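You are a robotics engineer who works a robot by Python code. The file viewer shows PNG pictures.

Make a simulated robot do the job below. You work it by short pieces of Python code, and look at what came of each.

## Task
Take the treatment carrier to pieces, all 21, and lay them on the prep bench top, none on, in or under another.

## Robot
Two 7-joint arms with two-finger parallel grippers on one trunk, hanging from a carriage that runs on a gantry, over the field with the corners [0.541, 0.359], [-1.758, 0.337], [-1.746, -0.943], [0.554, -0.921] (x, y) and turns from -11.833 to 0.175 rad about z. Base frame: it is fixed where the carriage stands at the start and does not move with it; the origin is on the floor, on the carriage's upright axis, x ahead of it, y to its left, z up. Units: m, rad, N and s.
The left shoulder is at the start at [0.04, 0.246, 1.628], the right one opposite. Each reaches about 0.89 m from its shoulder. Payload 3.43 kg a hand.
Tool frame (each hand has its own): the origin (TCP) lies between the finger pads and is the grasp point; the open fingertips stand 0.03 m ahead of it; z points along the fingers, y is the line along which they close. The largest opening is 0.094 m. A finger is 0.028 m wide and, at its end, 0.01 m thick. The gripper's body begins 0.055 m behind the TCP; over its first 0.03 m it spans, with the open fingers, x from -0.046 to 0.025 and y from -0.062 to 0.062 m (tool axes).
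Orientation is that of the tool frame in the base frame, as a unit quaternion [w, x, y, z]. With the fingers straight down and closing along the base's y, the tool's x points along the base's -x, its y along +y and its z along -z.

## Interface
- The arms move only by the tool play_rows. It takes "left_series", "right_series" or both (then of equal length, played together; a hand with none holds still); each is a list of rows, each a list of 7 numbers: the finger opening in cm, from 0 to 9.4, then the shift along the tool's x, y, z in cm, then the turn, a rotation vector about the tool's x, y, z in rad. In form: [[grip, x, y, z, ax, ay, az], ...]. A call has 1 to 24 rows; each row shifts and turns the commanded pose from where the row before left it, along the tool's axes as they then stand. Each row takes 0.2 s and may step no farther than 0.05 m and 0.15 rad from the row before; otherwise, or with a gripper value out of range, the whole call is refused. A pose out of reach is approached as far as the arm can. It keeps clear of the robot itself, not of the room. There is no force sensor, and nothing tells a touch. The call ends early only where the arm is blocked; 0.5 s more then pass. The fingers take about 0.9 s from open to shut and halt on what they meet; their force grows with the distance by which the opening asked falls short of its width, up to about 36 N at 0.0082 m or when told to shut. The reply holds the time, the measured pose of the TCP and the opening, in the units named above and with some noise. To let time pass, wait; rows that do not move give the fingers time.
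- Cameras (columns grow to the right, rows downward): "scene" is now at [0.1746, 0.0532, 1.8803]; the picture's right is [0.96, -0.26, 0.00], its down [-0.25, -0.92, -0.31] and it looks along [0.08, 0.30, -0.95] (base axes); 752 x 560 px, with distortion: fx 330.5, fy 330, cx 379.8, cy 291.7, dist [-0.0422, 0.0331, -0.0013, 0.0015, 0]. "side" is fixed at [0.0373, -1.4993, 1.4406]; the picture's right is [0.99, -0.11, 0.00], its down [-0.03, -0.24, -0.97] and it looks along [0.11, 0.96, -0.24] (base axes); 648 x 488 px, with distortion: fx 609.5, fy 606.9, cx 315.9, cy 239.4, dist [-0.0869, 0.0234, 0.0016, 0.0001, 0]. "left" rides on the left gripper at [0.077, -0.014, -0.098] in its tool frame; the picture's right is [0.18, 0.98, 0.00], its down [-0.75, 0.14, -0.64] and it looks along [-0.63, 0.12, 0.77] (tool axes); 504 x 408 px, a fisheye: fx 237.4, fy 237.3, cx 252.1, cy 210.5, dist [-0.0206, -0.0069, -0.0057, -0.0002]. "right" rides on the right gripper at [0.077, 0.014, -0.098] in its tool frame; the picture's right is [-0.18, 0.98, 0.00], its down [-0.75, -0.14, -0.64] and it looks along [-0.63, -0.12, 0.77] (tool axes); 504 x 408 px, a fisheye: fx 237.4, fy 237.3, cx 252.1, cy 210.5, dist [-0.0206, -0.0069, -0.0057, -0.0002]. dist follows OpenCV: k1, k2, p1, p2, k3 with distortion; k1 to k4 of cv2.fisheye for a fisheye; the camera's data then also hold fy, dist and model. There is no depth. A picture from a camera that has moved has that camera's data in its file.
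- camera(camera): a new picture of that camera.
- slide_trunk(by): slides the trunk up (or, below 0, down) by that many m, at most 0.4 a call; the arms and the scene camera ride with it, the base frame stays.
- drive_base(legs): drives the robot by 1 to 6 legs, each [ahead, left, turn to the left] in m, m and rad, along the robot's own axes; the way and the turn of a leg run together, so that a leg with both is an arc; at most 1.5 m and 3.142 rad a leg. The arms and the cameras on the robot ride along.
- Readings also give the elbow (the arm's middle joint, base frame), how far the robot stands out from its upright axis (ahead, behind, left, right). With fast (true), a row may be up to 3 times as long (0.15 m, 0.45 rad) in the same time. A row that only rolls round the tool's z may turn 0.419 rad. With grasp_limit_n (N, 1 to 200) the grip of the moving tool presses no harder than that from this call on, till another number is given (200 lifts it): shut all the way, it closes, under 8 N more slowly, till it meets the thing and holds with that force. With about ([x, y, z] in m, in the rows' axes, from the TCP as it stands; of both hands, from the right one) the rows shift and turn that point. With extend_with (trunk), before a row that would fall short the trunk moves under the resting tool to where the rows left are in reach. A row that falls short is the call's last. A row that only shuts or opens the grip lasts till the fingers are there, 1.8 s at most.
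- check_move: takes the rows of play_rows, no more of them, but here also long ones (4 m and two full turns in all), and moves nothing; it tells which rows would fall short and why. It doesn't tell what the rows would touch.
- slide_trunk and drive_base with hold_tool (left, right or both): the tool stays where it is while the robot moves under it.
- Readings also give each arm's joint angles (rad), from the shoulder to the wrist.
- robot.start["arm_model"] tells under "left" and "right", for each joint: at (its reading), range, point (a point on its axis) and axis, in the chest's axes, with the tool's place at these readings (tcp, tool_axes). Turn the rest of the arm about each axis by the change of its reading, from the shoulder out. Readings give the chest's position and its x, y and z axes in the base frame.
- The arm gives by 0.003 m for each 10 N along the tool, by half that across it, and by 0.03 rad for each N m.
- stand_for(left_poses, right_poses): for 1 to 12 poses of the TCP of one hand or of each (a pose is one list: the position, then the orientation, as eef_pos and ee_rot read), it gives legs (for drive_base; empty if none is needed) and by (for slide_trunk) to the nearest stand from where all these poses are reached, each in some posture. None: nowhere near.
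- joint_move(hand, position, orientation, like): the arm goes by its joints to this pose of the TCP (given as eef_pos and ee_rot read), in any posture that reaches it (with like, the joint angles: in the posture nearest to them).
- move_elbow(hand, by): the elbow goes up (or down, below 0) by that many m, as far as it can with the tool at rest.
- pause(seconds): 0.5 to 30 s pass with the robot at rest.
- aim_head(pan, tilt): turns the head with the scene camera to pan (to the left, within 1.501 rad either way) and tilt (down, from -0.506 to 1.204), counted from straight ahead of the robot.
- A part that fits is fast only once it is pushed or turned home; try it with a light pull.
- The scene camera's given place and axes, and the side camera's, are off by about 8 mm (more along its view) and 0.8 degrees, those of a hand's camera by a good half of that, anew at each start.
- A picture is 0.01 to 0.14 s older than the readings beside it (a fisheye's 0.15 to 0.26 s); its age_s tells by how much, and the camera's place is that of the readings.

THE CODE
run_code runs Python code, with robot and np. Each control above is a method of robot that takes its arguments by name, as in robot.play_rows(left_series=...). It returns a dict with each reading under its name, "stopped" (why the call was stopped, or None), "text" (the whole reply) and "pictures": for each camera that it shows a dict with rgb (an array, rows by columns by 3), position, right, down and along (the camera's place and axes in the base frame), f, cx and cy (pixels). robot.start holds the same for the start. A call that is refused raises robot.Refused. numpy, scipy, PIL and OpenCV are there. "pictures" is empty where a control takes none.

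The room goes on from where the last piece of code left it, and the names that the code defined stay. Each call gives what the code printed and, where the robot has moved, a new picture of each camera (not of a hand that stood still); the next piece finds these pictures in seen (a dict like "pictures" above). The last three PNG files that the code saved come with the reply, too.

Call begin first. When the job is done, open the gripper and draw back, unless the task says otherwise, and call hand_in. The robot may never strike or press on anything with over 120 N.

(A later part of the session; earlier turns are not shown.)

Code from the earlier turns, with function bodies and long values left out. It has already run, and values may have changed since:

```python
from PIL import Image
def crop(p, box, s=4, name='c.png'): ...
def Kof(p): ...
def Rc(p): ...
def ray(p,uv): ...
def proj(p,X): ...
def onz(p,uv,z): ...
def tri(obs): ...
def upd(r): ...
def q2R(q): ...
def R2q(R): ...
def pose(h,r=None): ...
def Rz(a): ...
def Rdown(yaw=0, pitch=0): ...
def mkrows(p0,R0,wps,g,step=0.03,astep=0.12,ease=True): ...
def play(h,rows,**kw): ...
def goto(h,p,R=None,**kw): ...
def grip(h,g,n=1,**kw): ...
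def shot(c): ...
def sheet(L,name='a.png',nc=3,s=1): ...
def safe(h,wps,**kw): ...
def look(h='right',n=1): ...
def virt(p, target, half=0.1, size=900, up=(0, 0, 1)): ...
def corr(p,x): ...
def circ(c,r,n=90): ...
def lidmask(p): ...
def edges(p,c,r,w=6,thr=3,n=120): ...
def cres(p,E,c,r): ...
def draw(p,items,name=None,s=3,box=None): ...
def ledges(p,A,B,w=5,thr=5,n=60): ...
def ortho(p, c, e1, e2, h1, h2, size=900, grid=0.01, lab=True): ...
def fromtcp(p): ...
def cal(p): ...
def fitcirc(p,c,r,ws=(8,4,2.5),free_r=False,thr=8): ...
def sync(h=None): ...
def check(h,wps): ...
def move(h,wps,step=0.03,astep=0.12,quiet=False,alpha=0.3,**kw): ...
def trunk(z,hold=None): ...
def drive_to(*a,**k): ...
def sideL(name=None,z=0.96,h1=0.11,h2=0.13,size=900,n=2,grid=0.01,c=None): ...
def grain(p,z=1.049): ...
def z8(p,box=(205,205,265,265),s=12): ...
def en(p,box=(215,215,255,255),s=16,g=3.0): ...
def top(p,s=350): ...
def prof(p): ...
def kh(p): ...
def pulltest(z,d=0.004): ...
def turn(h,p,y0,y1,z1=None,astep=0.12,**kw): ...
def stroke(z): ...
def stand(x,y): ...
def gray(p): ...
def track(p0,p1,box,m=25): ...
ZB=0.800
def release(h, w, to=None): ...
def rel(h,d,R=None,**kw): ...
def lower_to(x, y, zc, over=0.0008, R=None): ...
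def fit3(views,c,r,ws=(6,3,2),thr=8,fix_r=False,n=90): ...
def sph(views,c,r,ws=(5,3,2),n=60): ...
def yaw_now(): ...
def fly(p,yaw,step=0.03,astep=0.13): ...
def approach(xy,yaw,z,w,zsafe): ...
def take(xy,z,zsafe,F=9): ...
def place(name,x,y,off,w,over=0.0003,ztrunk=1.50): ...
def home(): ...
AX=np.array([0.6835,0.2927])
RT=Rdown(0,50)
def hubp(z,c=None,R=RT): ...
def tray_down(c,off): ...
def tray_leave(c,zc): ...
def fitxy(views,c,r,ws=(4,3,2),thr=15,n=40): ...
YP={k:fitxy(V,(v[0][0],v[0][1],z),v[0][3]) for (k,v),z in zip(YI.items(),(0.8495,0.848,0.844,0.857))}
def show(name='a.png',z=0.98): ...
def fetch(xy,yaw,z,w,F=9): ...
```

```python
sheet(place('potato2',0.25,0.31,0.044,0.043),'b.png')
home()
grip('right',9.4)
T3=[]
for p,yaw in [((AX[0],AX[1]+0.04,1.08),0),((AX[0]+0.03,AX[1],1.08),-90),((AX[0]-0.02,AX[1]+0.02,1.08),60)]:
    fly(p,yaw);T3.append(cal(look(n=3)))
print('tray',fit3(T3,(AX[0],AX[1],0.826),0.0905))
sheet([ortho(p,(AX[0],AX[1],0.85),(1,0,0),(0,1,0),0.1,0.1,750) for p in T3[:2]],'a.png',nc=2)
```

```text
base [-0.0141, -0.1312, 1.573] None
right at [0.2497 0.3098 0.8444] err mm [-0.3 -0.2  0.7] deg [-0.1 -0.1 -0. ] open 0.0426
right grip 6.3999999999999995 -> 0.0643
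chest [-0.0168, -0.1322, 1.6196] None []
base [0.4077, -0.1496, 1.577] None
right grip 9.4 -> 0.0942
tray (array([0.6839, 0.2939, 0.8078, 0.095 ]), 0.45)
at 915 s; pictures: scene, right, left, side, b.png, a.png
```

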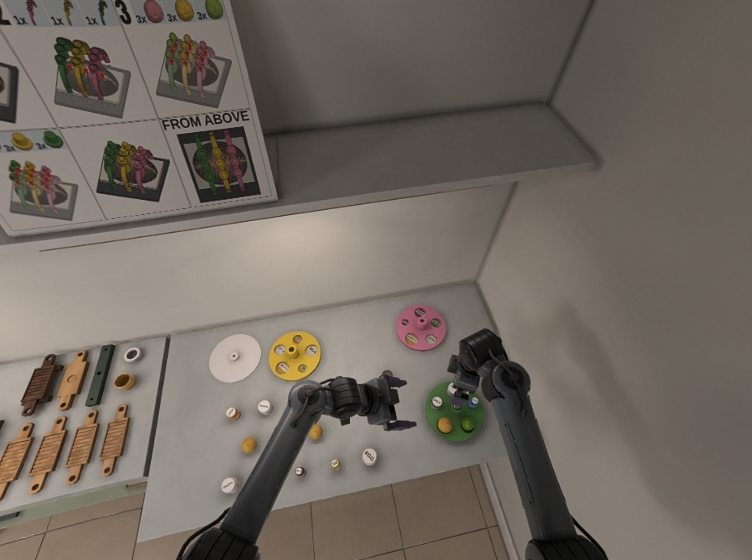

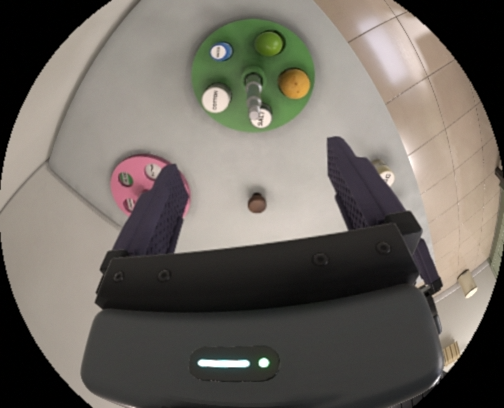

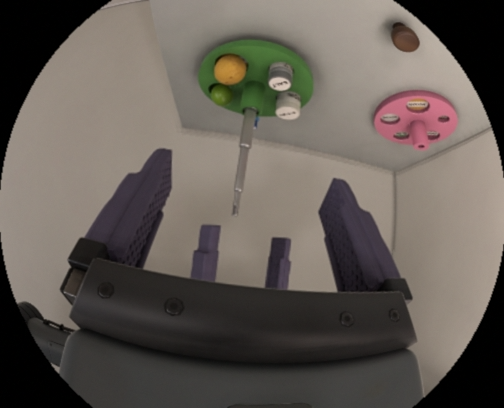

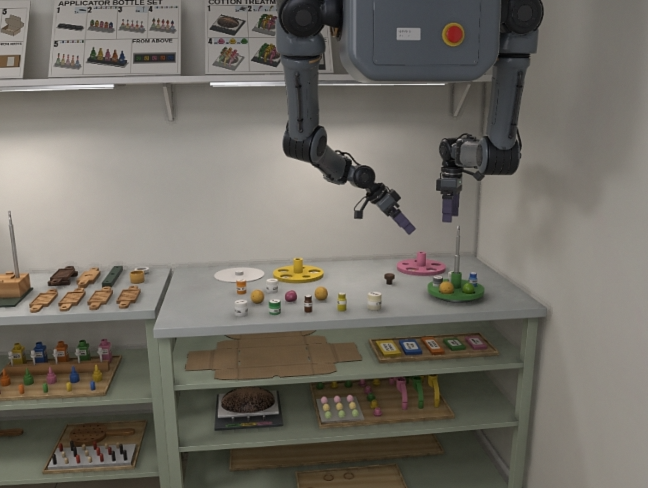

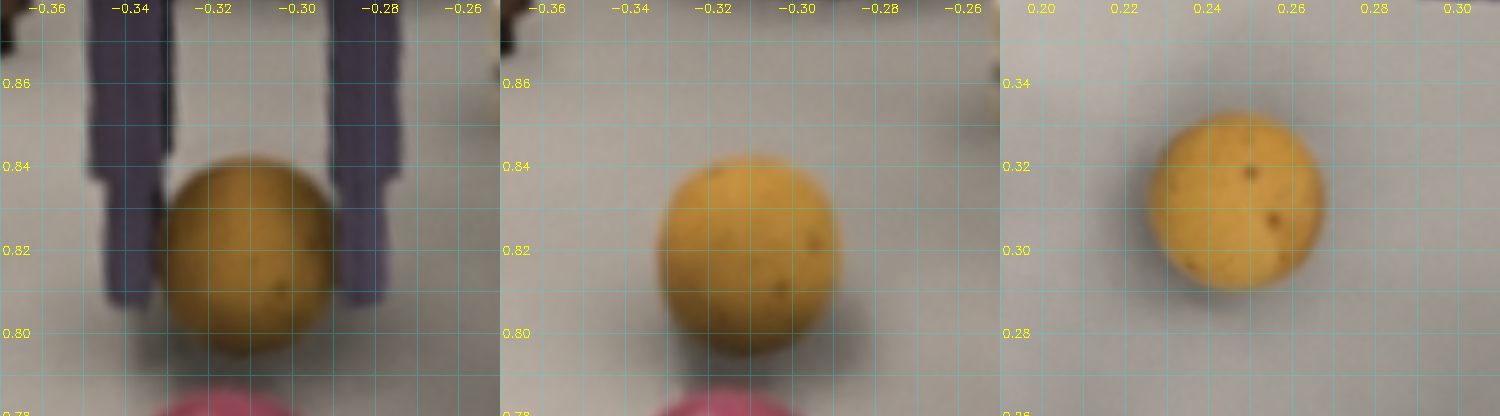

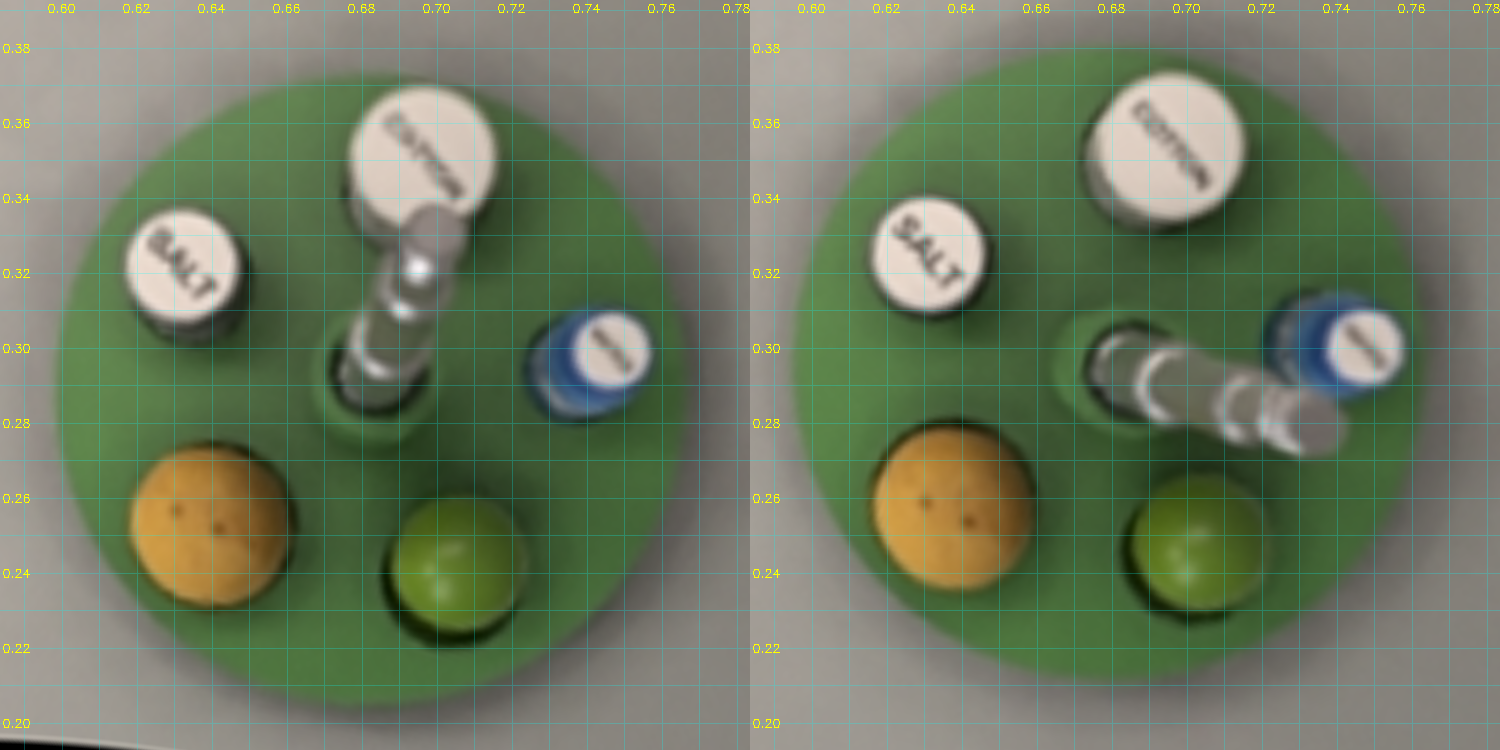

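```python
fly((AX[0],AX[1]-0.02,1.10),0)
grip('right',4.6)
safe('right',[(hubp(1.125),RT)])
trunk(1.58)
safe('left',[((0.50,0.29,1.01),Rdown(-90,38))],quiet=True)
print(check('right',[(hubp(0.863),RT),(hubp(1.105),RT)])['text'])
safe('right',[(hubp(1.07),RT)],alpha=0.5)
safe('right',[(hubp(0.95),RT)],step=0.012,alpha=0.5)
safe('right',[(hubp(0.90),RT)],step=0.008,alpha=0.5)
p=cal(look(n=2))
a=ortho(p,(AX[0],AX[1],0.89),(1,0,0),(0,0,1),0.08,0.07,750)
b=sideL(z=0.94,h1=0.12,h2=0.105,n=2,size=750)
sheet([a[:650],b[:650]],nc=2)
```

```text
right grip 4.6 -> 0.0459
right at [0.6831 0.2807 1.1335] err mm [-0.4 -0.5 -1.1] deg [-0.1 -0.1 -0.1] open 0.0459
chest [0.4086, -0.147, 1.5822] None []
every row is in reach
right at [0.6823 0.2803 1.0801] err mm [-1.2 -0.9  0.5] deg [-0.1 -0.1 -0.1] open 0.0459
right at [0.6829 0.2807 0.9607] err mm [-0.6 -0.5  1.1] deg [-0.2 -0.2  0. ] open 0.0459
right at [0.6831 0.2826 0.9086] err mm [-0.4  1.4 -1. ] deg [0.  0.3 0.1] open 0.0459
at 932 s; pictures: scene, right, left, side, a.png
```

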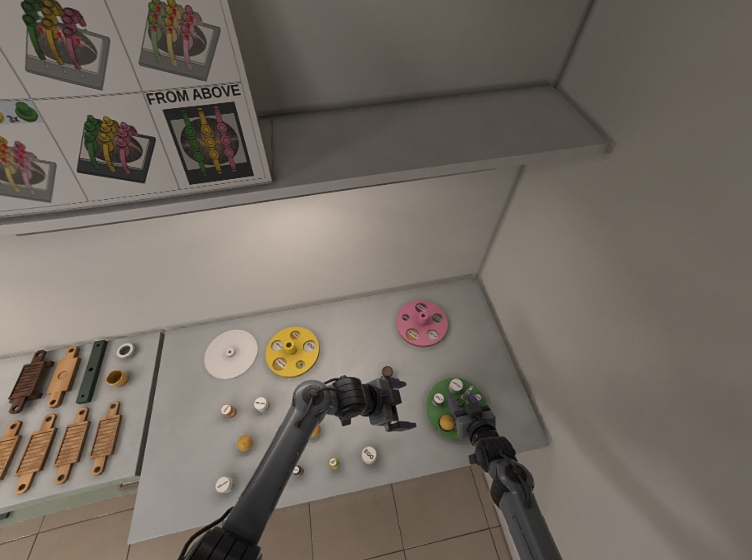

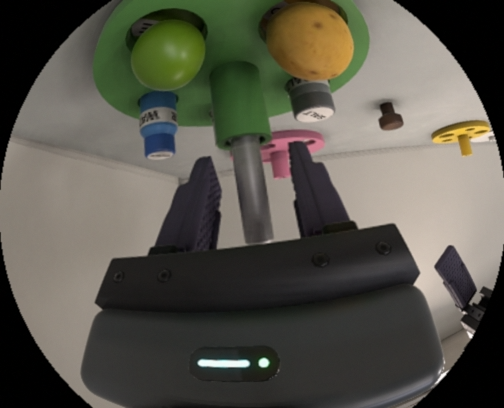

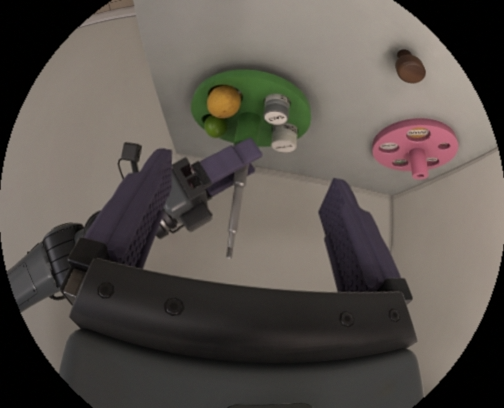

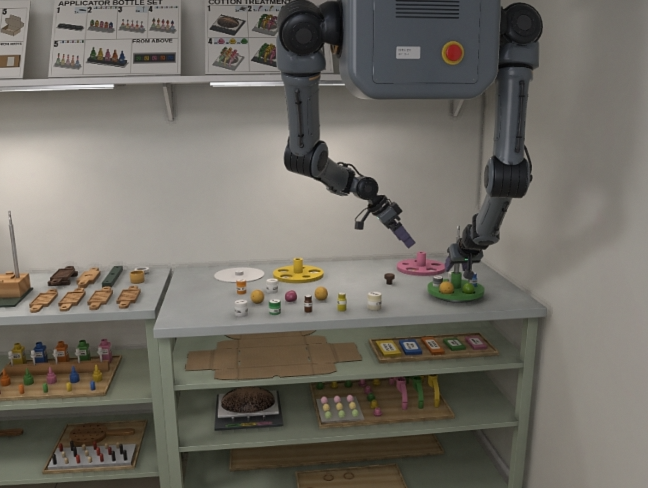

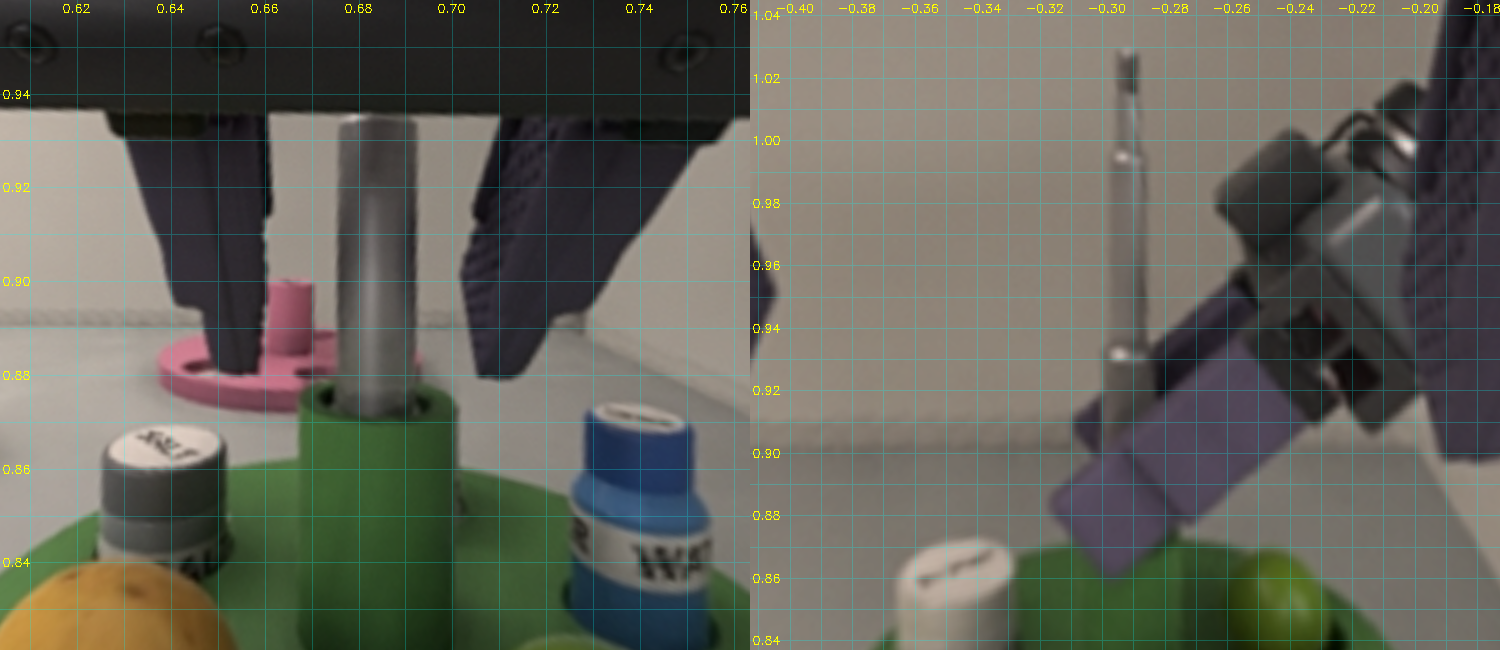

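```python
AG=AX+np.array([0.0011,0.0])
safe('right',[(hubp(0.863,AG),RT)],step=0.005,alpha=0)
p=cal(look(n=2))
a=ortho(p,(AX[0],AX[1],0.87),(1,0,0),(0,0,1),0.08,0.06,750)
Image.fromarray(a).save('b.png')
grip('right',0,grasp_limit_n=32)
zg=pose('right')[0][2]
I1=sideL(z=0.90,h1=0.11,h2=0.16,n=1,size=800);p0=look('left',2)
goto('right',hubp(0.878,AG),None,step=0.003,alpha=0)
I2=sideL(z=0.90,h1=0.11,h2=0.16,n=1,size=800)
SB=(222,238,240,264)
print(track(p0,look('left',2),SB,m=15))
sheet([I1,I2],nc=2);print(zg)
```

```text
right at [0.6844 0.2809 0.8717] err mm [-0.2 -0.3 -0.9] deg [0.  0.3 0.1] open 0.0459
right grip 0 -> 0.0324
right at [0.685  0.2806 0.8871] err mm [ 0.4 -0.6 -0.5] deg [ 0.4  0.2 -0.1] open 0.0324
(-0.125, 0.125, 0.99)
0.8721
at 939 s; pictures: scene, right, side, b.png, a.png
```

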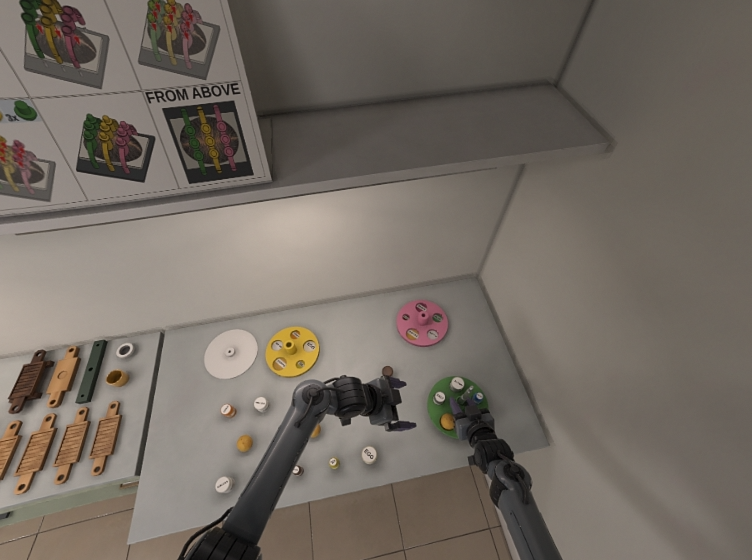

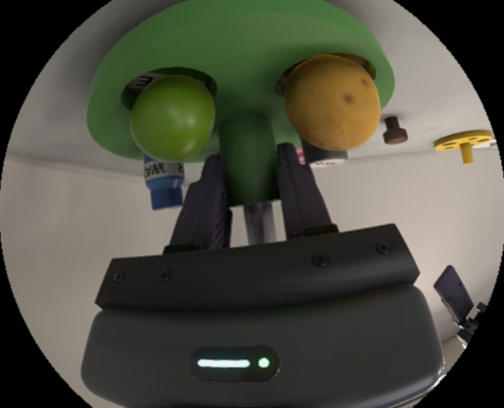

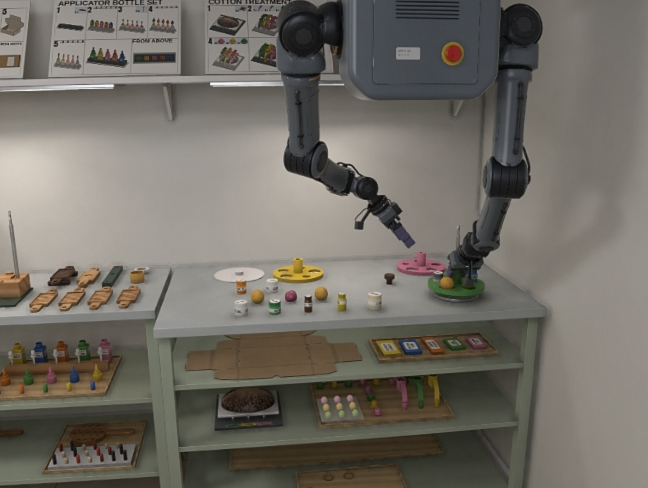

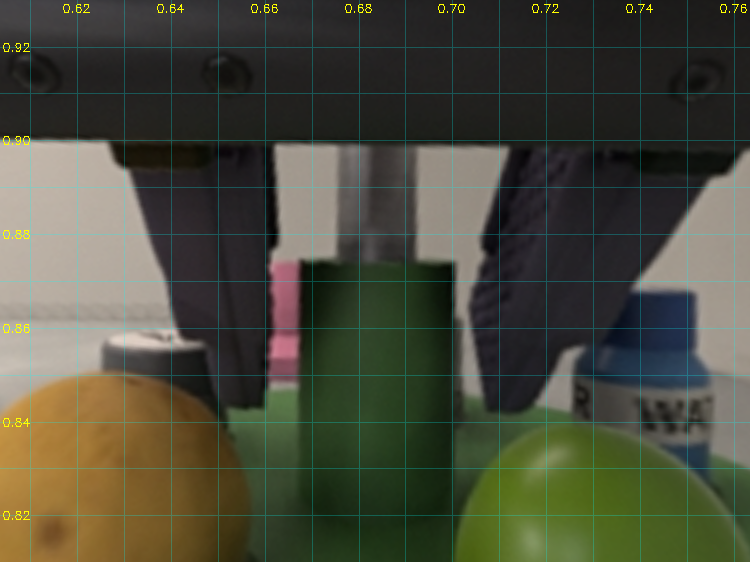

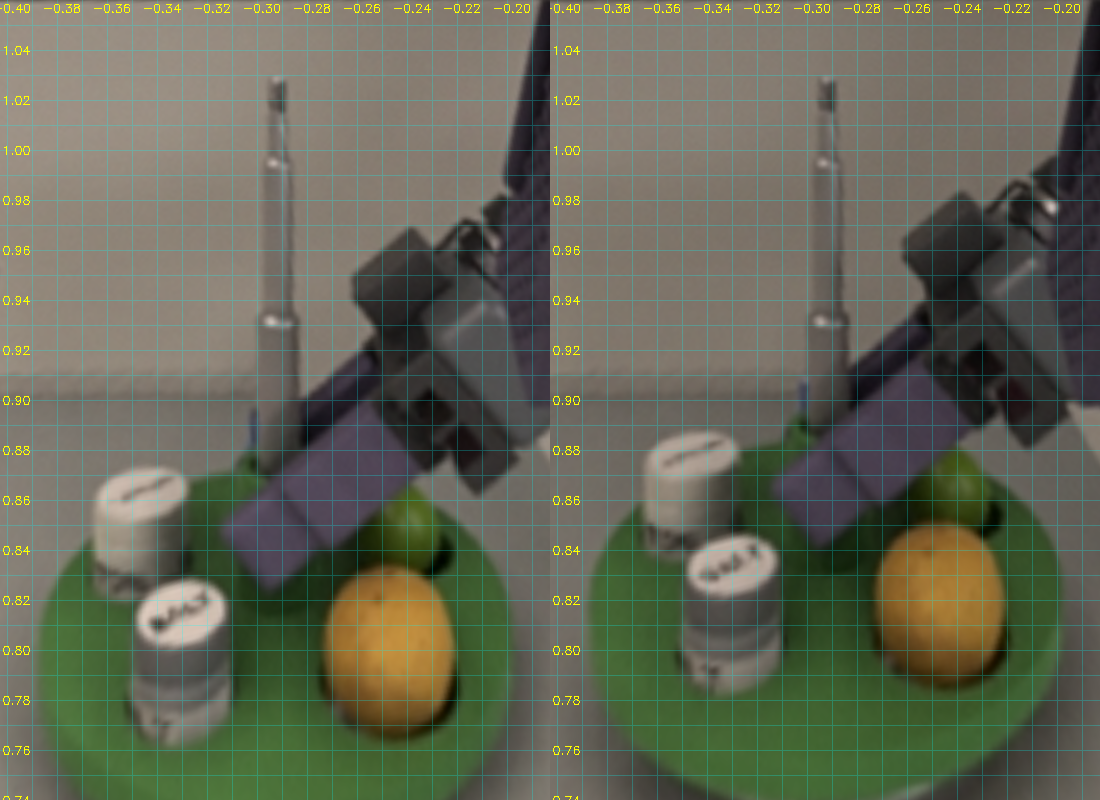

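```python
ok=True
for z in (0.905,0.935,0.965):
    safe('right',[(hubp(z,AG),None)],step=0.005,alpha=0.15)
    t=track(p0,look('left'),SB,m=15);print(t)
    if abs(t[1])>1.5 or abs(t[0])>2: ok=False;break
if ok:
    p1=look('left',2);u=proj(cal(p1),(AX[0]-0.05,AX[1],0.808));FB=(int(u[0]-45),int(u[1]-15),int(u[0]+45),int(u[1]+15))
    for z in (1.0,1.05,1.105):
        safe('right',[(hubp(z,AG),None)],step=0.006,alpha=0.15)
        t=track(p1,look('left'),FB,m=15);print(t)
        if abs(t[1])>1.5 or abs(t[0])>2: break
I1=sideL('a.png',z=0.92,h1=0.12,h2=0.17,n=2,size=1000)
```

```text
right at [0.6837 0.2797 0.9146] err mm [-0.9 -1.5 -0. ] deg [0.5 0.2 0.2] open 0.0324
(0.0, 0.0, 0.99)
right at [0.6848 0.2816 0.9461] err mm [0.2 0.4 1.5] deg [0.4 0.2 0. ] open 0.0324
(0.0, 0.125, 0.98)
right at [0.6834 0.282  0.9742] err mm [-1.2  0.8 -0.4] deg [ 0.2  0.2 -0.1] open 0.0324
(0.0, 0.125, 0.92)
right at [0.6848 0.2823 1.0092] err mm [ 0.2  1.1 -0.4] deg [ 0.2  0.1 -0.1] open 0.0324
(0.125, 0.125, 0.98)
right at [0.6846 0.2805 1.0592] err mm [ 0.  -0.7 -0.4] deg [ 0.2  0.1 -0.1] open 0.0324
(0.125, 0.125, 0.86)
right at [0.6849 0.2812 1.1139] err mm [ 0.3 -0.  -0.7] deg [ 0.1  0.  -0.1] open 0.0322
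(0.125, 0.125, 0.92)
at 956 s; pictures: scene, right, side, a.png
```

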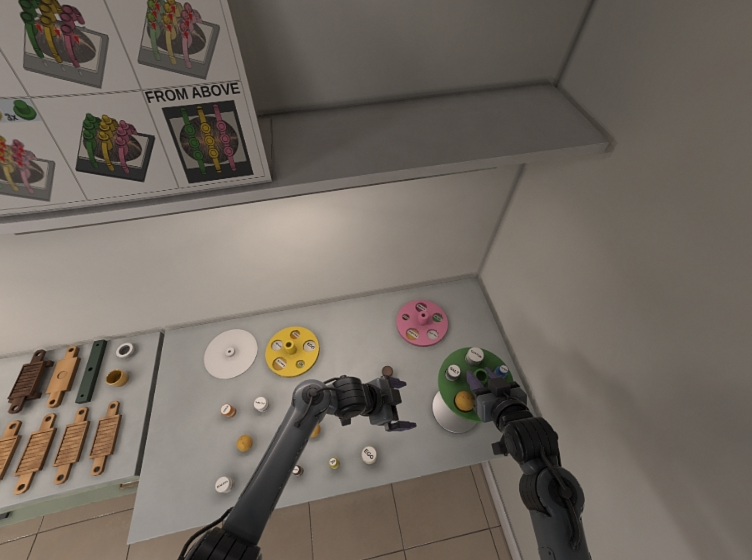

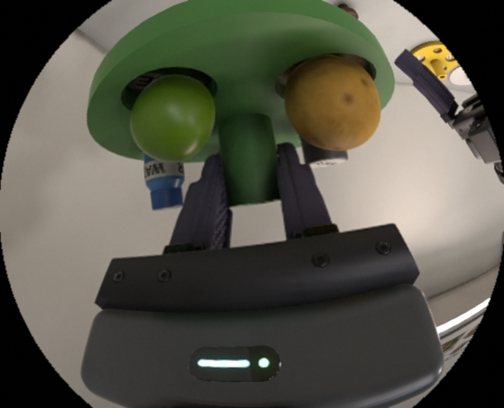

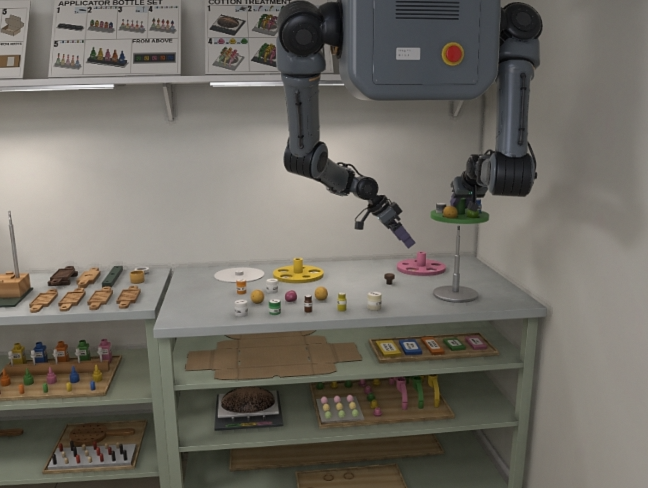

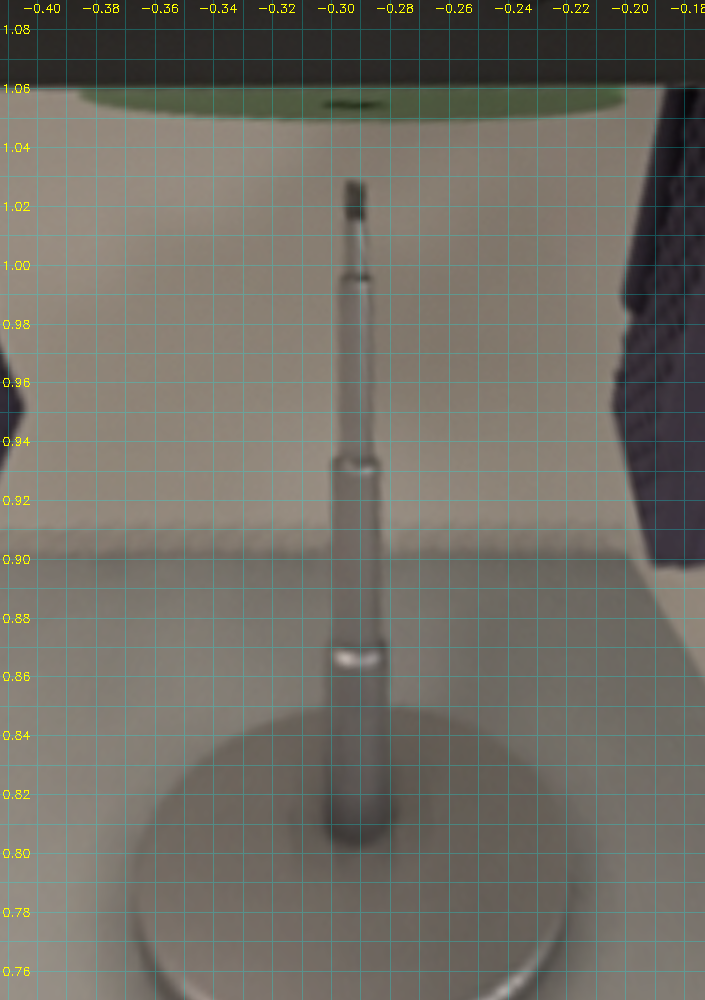

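```python
GC=np.array([0.428,0.58])
safe('left',[((0.50,0.29,1.012),Rdown(-90,42))],quiet=True)
stand(*GC);trunk(1.52)
pl=cal(look('left'));u=proj(pl,(GC[0]-0.05,GC[1],0.84));print(u)
TB=(int(u[0]-40),int(u[1]-12),int(u[0]+40),int(u[1]+20))
zc=tray_down(GC,0.0612)
a=sideL('a.png',z=0.83,h1=0.13,h2=0.09,c=GC,n=1,size=900)
```

```text
base [0.1633, 0.1395, 1.567] None
chest [0.1622, 0.1413, 1.5201] None []
[252.2813 129.7154]
right at [0.4284 0.5684 0.87  ] err mm [ 0.4 -0.1  0.8] deg [-0.2  0.2  0.1] open 0.0322
0.003 0.06369999999999998 (1.0, -4.125, 0.99)
0.001 0.061799999999999966 (0.875, -6.0, 0.99)
-0.001 0.059599999999999986 (1.125, -7.375, 0.99)
-0.002 0.058599999999999985 (0.625, -7.875, 0.98)
at 973 s; pictures: scene, right, left, side, a.png
```

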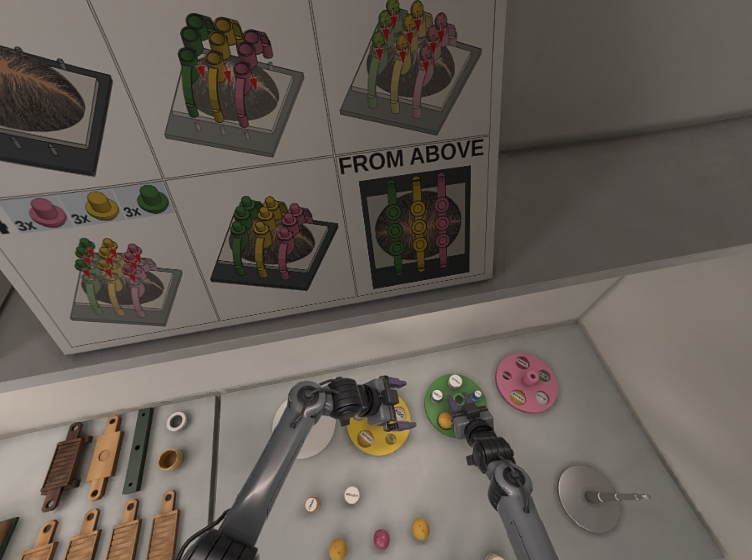

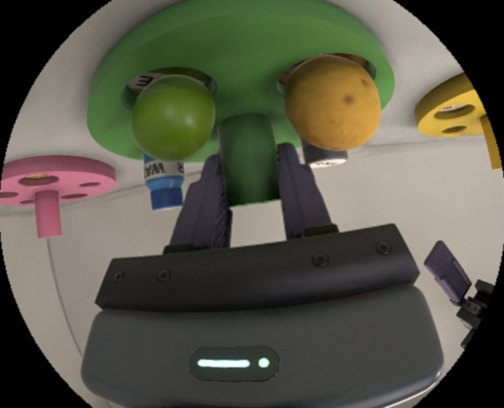

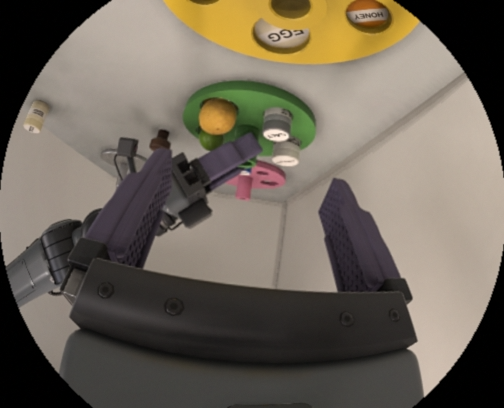

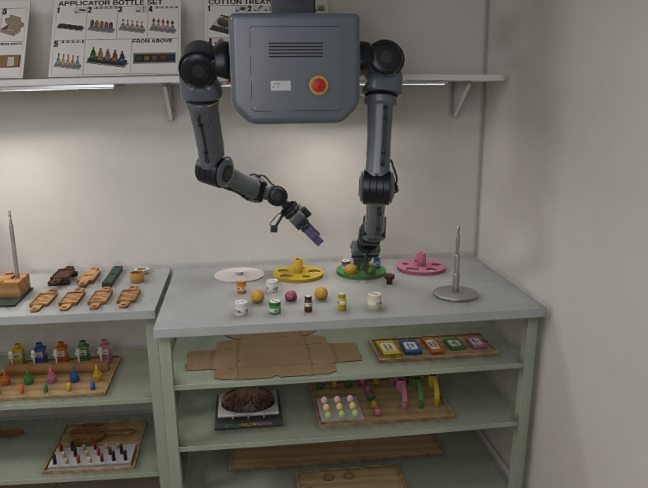

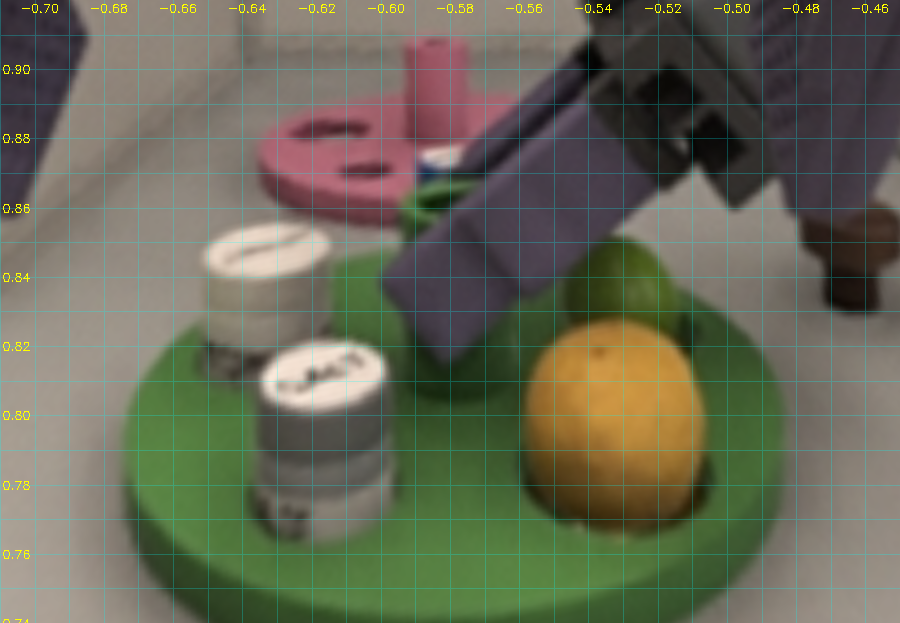

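```python
p0=look('left',2);last=0
for d in (-0.003,-0.004,-0.005,-0.006):
    goto('right',hubp(zc+d,GC),None,step=0.002,alpha=0,quiet=True)
    t=track(p0,look('left',2),TB,m=15);print(d,pose('right')[0][2]-ZB,t)
    if abs(t[1]-last)<0.3: break
    last=t[1]
V=tray_leave(GC,zc+d+0.0015)
ctr=fitxy(V,(GC[0],GC[1],0.812),0.0907,ws=(6,3,2),n=90,thr=8);print(ctr)
def pock(a): return ctr+0.06*np.array([np.cos(np.radians(a)),np.sin(np.radians(a))])
for k,a,z,r_ in (('water',6,0.857,0.0095),('cotton',78,0.844,0.0185),('salt',150,0.845,0.014)):
    print(k,pock(a),fit3(V,(*pock(a),z),r_,ws=(4,3,2),thr=15,n=40),fitxy(V,(*pock(a),z),r_))
sheet([ortho(p,(GC[0],GC[1],0.824),(1,0,0),(0,1,0),0.1,0.1,750) for p in V],'a.png',nc=2)
```

```text
-0.003 0.057599999999999985 (0.0, -0.5, 0.99)
-0.004 0.05740000000000001 (0.0, -0.5, 0.99)
right grip 4.5 -> 0.045
chest [0.1618, 0.1423, 1.4998] None []
right grip 9.4 -> 0.0939
[0.4282 0.5785]
water [0.4879 0.5848] (array([0.4878, 0.585 , 0.8533, 0.0093]), 0.3) [0.4866 0.584 ]
cotton [0.4407 0.6372] (array([0.441 , 0.6373, 0.8401, 0.0189]), 0.37) [0.4408 0.6353]
salt [0.3763 0.6085] (array([0.3771, 0.6094, 0.8374, 0.0145]), 0.24) [0.3784 0.607 ]
at 996 s; pictures: scene, right, left, side, a.png
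```

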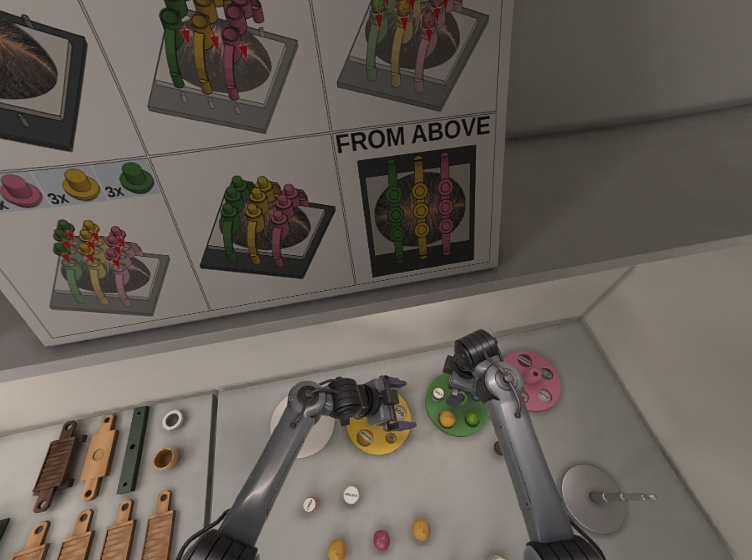

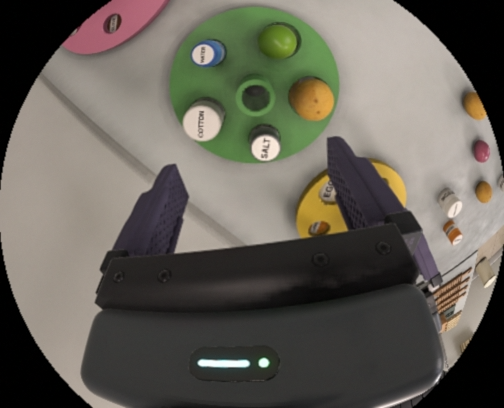

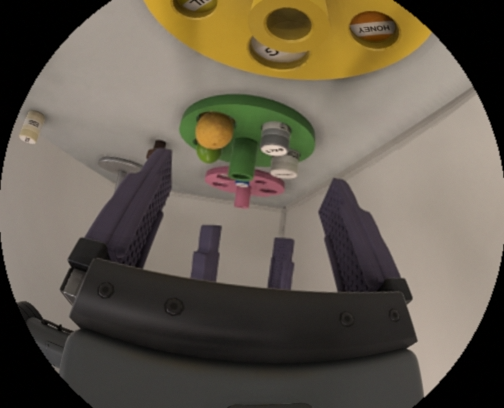

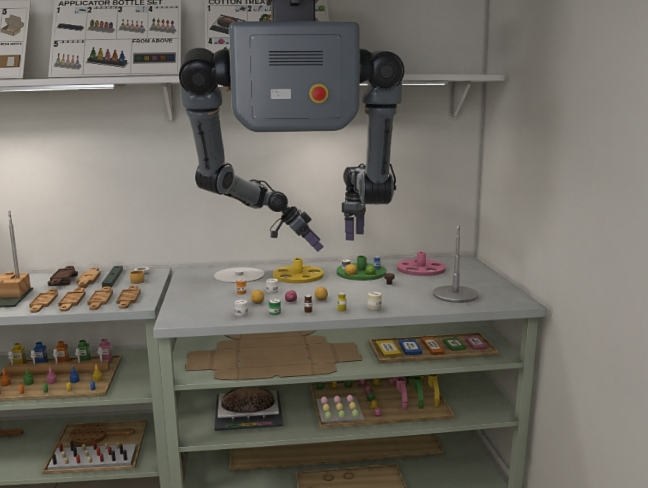

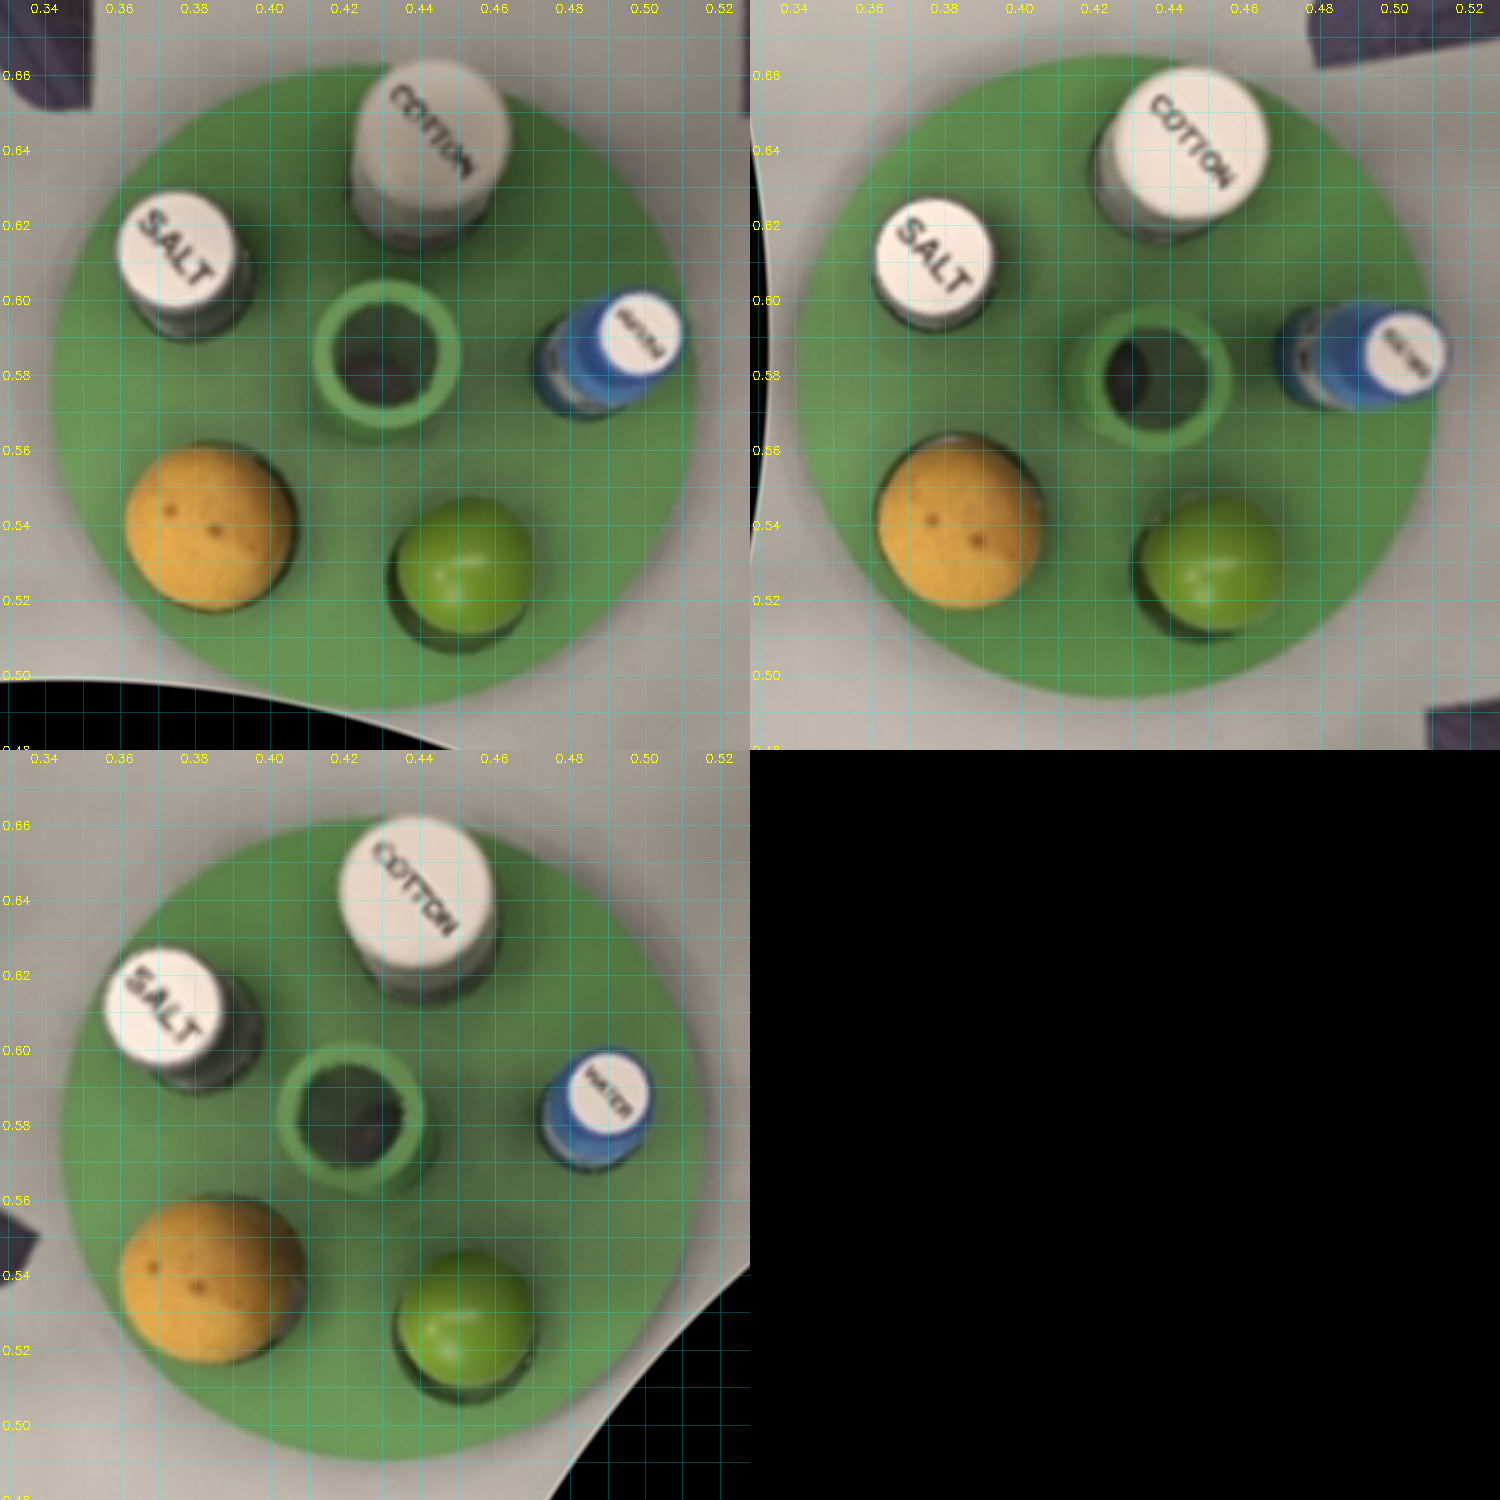

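```python
GP={'water':np.array([0.487,0.5843]),'cotton':np.array([0.4408,0.636]),'salt':np.array([0.3776,0.608]),'potato':np.array([0.3838,0.5388]),'lime':np.array([0.4525,0.5285])}
print(fetch(GP['water'],-84,0.850,0.027))
```

```text
base [0.2201, 0.1469, 1.574] None
right grip 4.300000000000001 -> 0.0429
right at [0.4867 0.5835 0.8487] err mm [-0.3 -0.8 -1.3] deg [-0.   0.1  0. ] open 0.0429
right grip 0 -> 0.0261
right at [0.4881 0.5829 0.8693] err mm [ 1.1 -1.4 -0.7] deg [0.1 0.  0. ] open 0.0261
held 0.0261 0.0261 z at grasp 0.8488
(0.0261, np.float64(0.8488))
at 1015 s; pictures: scene, right, left, side, a.png
```

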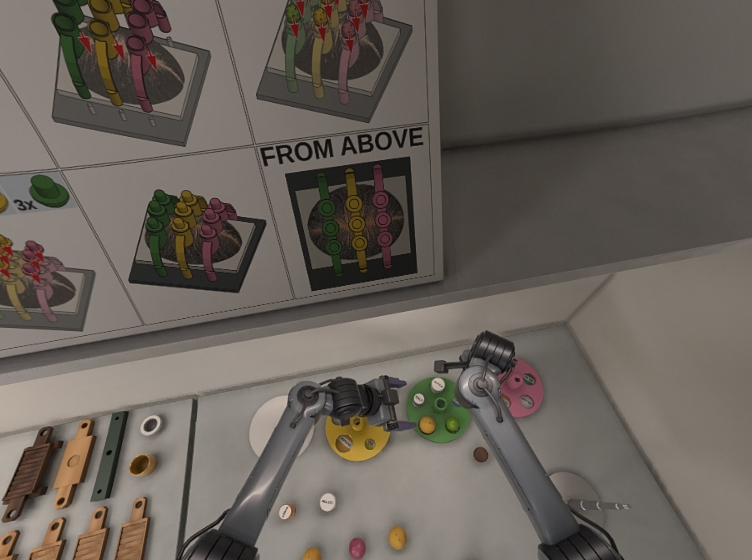

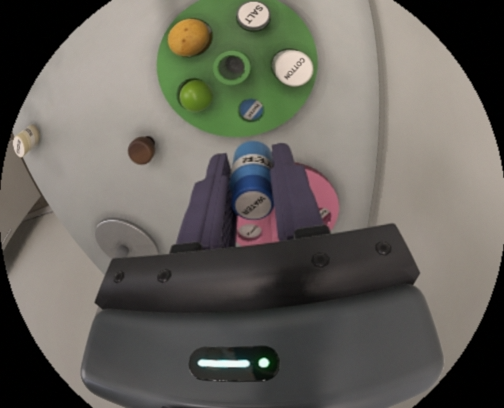

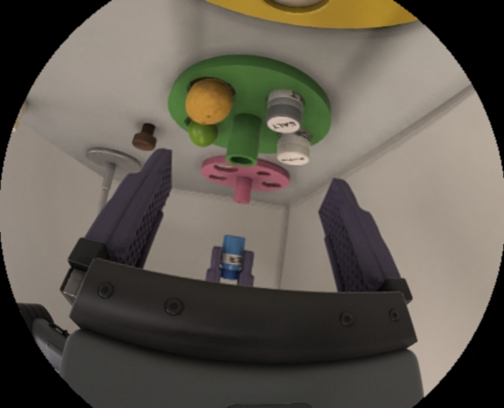

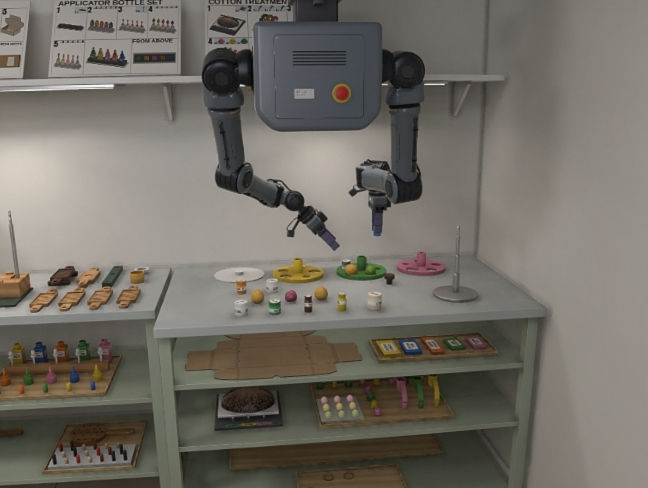

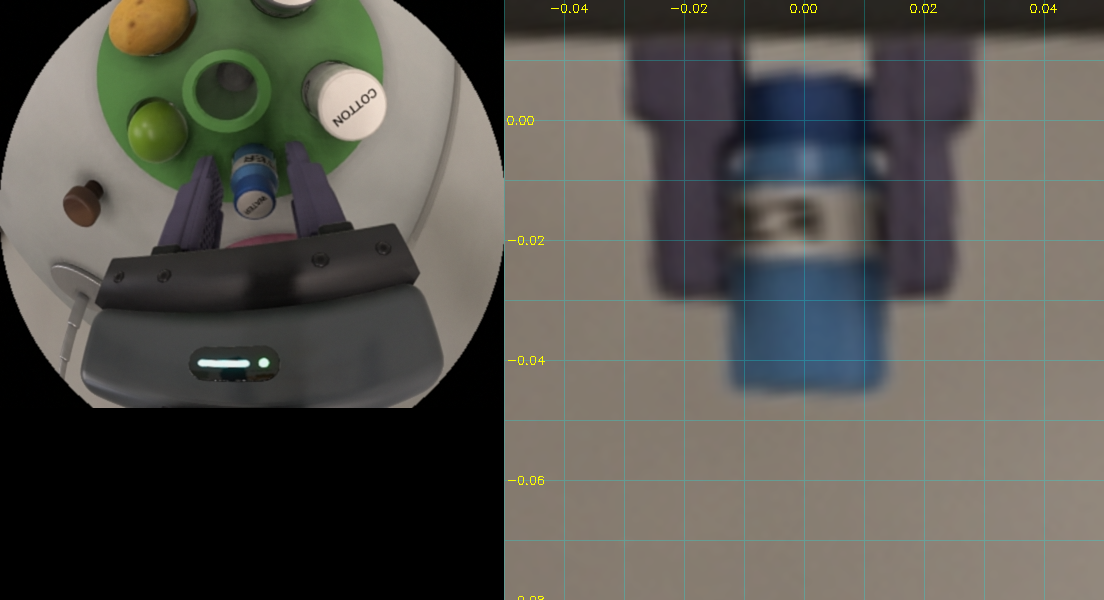

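```python
sheet(place('water',0.20,0.41,0.0447,0.0265,over=0.001),'b.png')
print(fetch(GP['salt'],60,0.849,0.031))
```

```text
base [-0.0657, -0.0334, 1.577] None
right at [0.1995 0.4103 0.8442] err mm [-0.5  0.3  0.5] deg [ 0.   0.1 -0.1] open 0.0261
right grip 4.75 -> 0.0473
base [0.1121, 0.1608, 1.569] None
right grip 4.7 -> 0.0473
right at [0.3776 0.6082 0.8491] err mm [0.  0.2 0.1] deg [-0.1  0.  -0. ] open 0.0473
right grip 0 -> 0.0313
right at [0.3787 0.6068 0.8702] err mm [ 1.1 -1.2  1.2] deg [ 0.  -0.1 -0. ] open 0.0313
held 0.0313 0.0313 z at grasp 0.8498
(0.0313, np.float64(0.8498))
at 1055 s; pictures: scene, right, left, side, b.png, a.png
```

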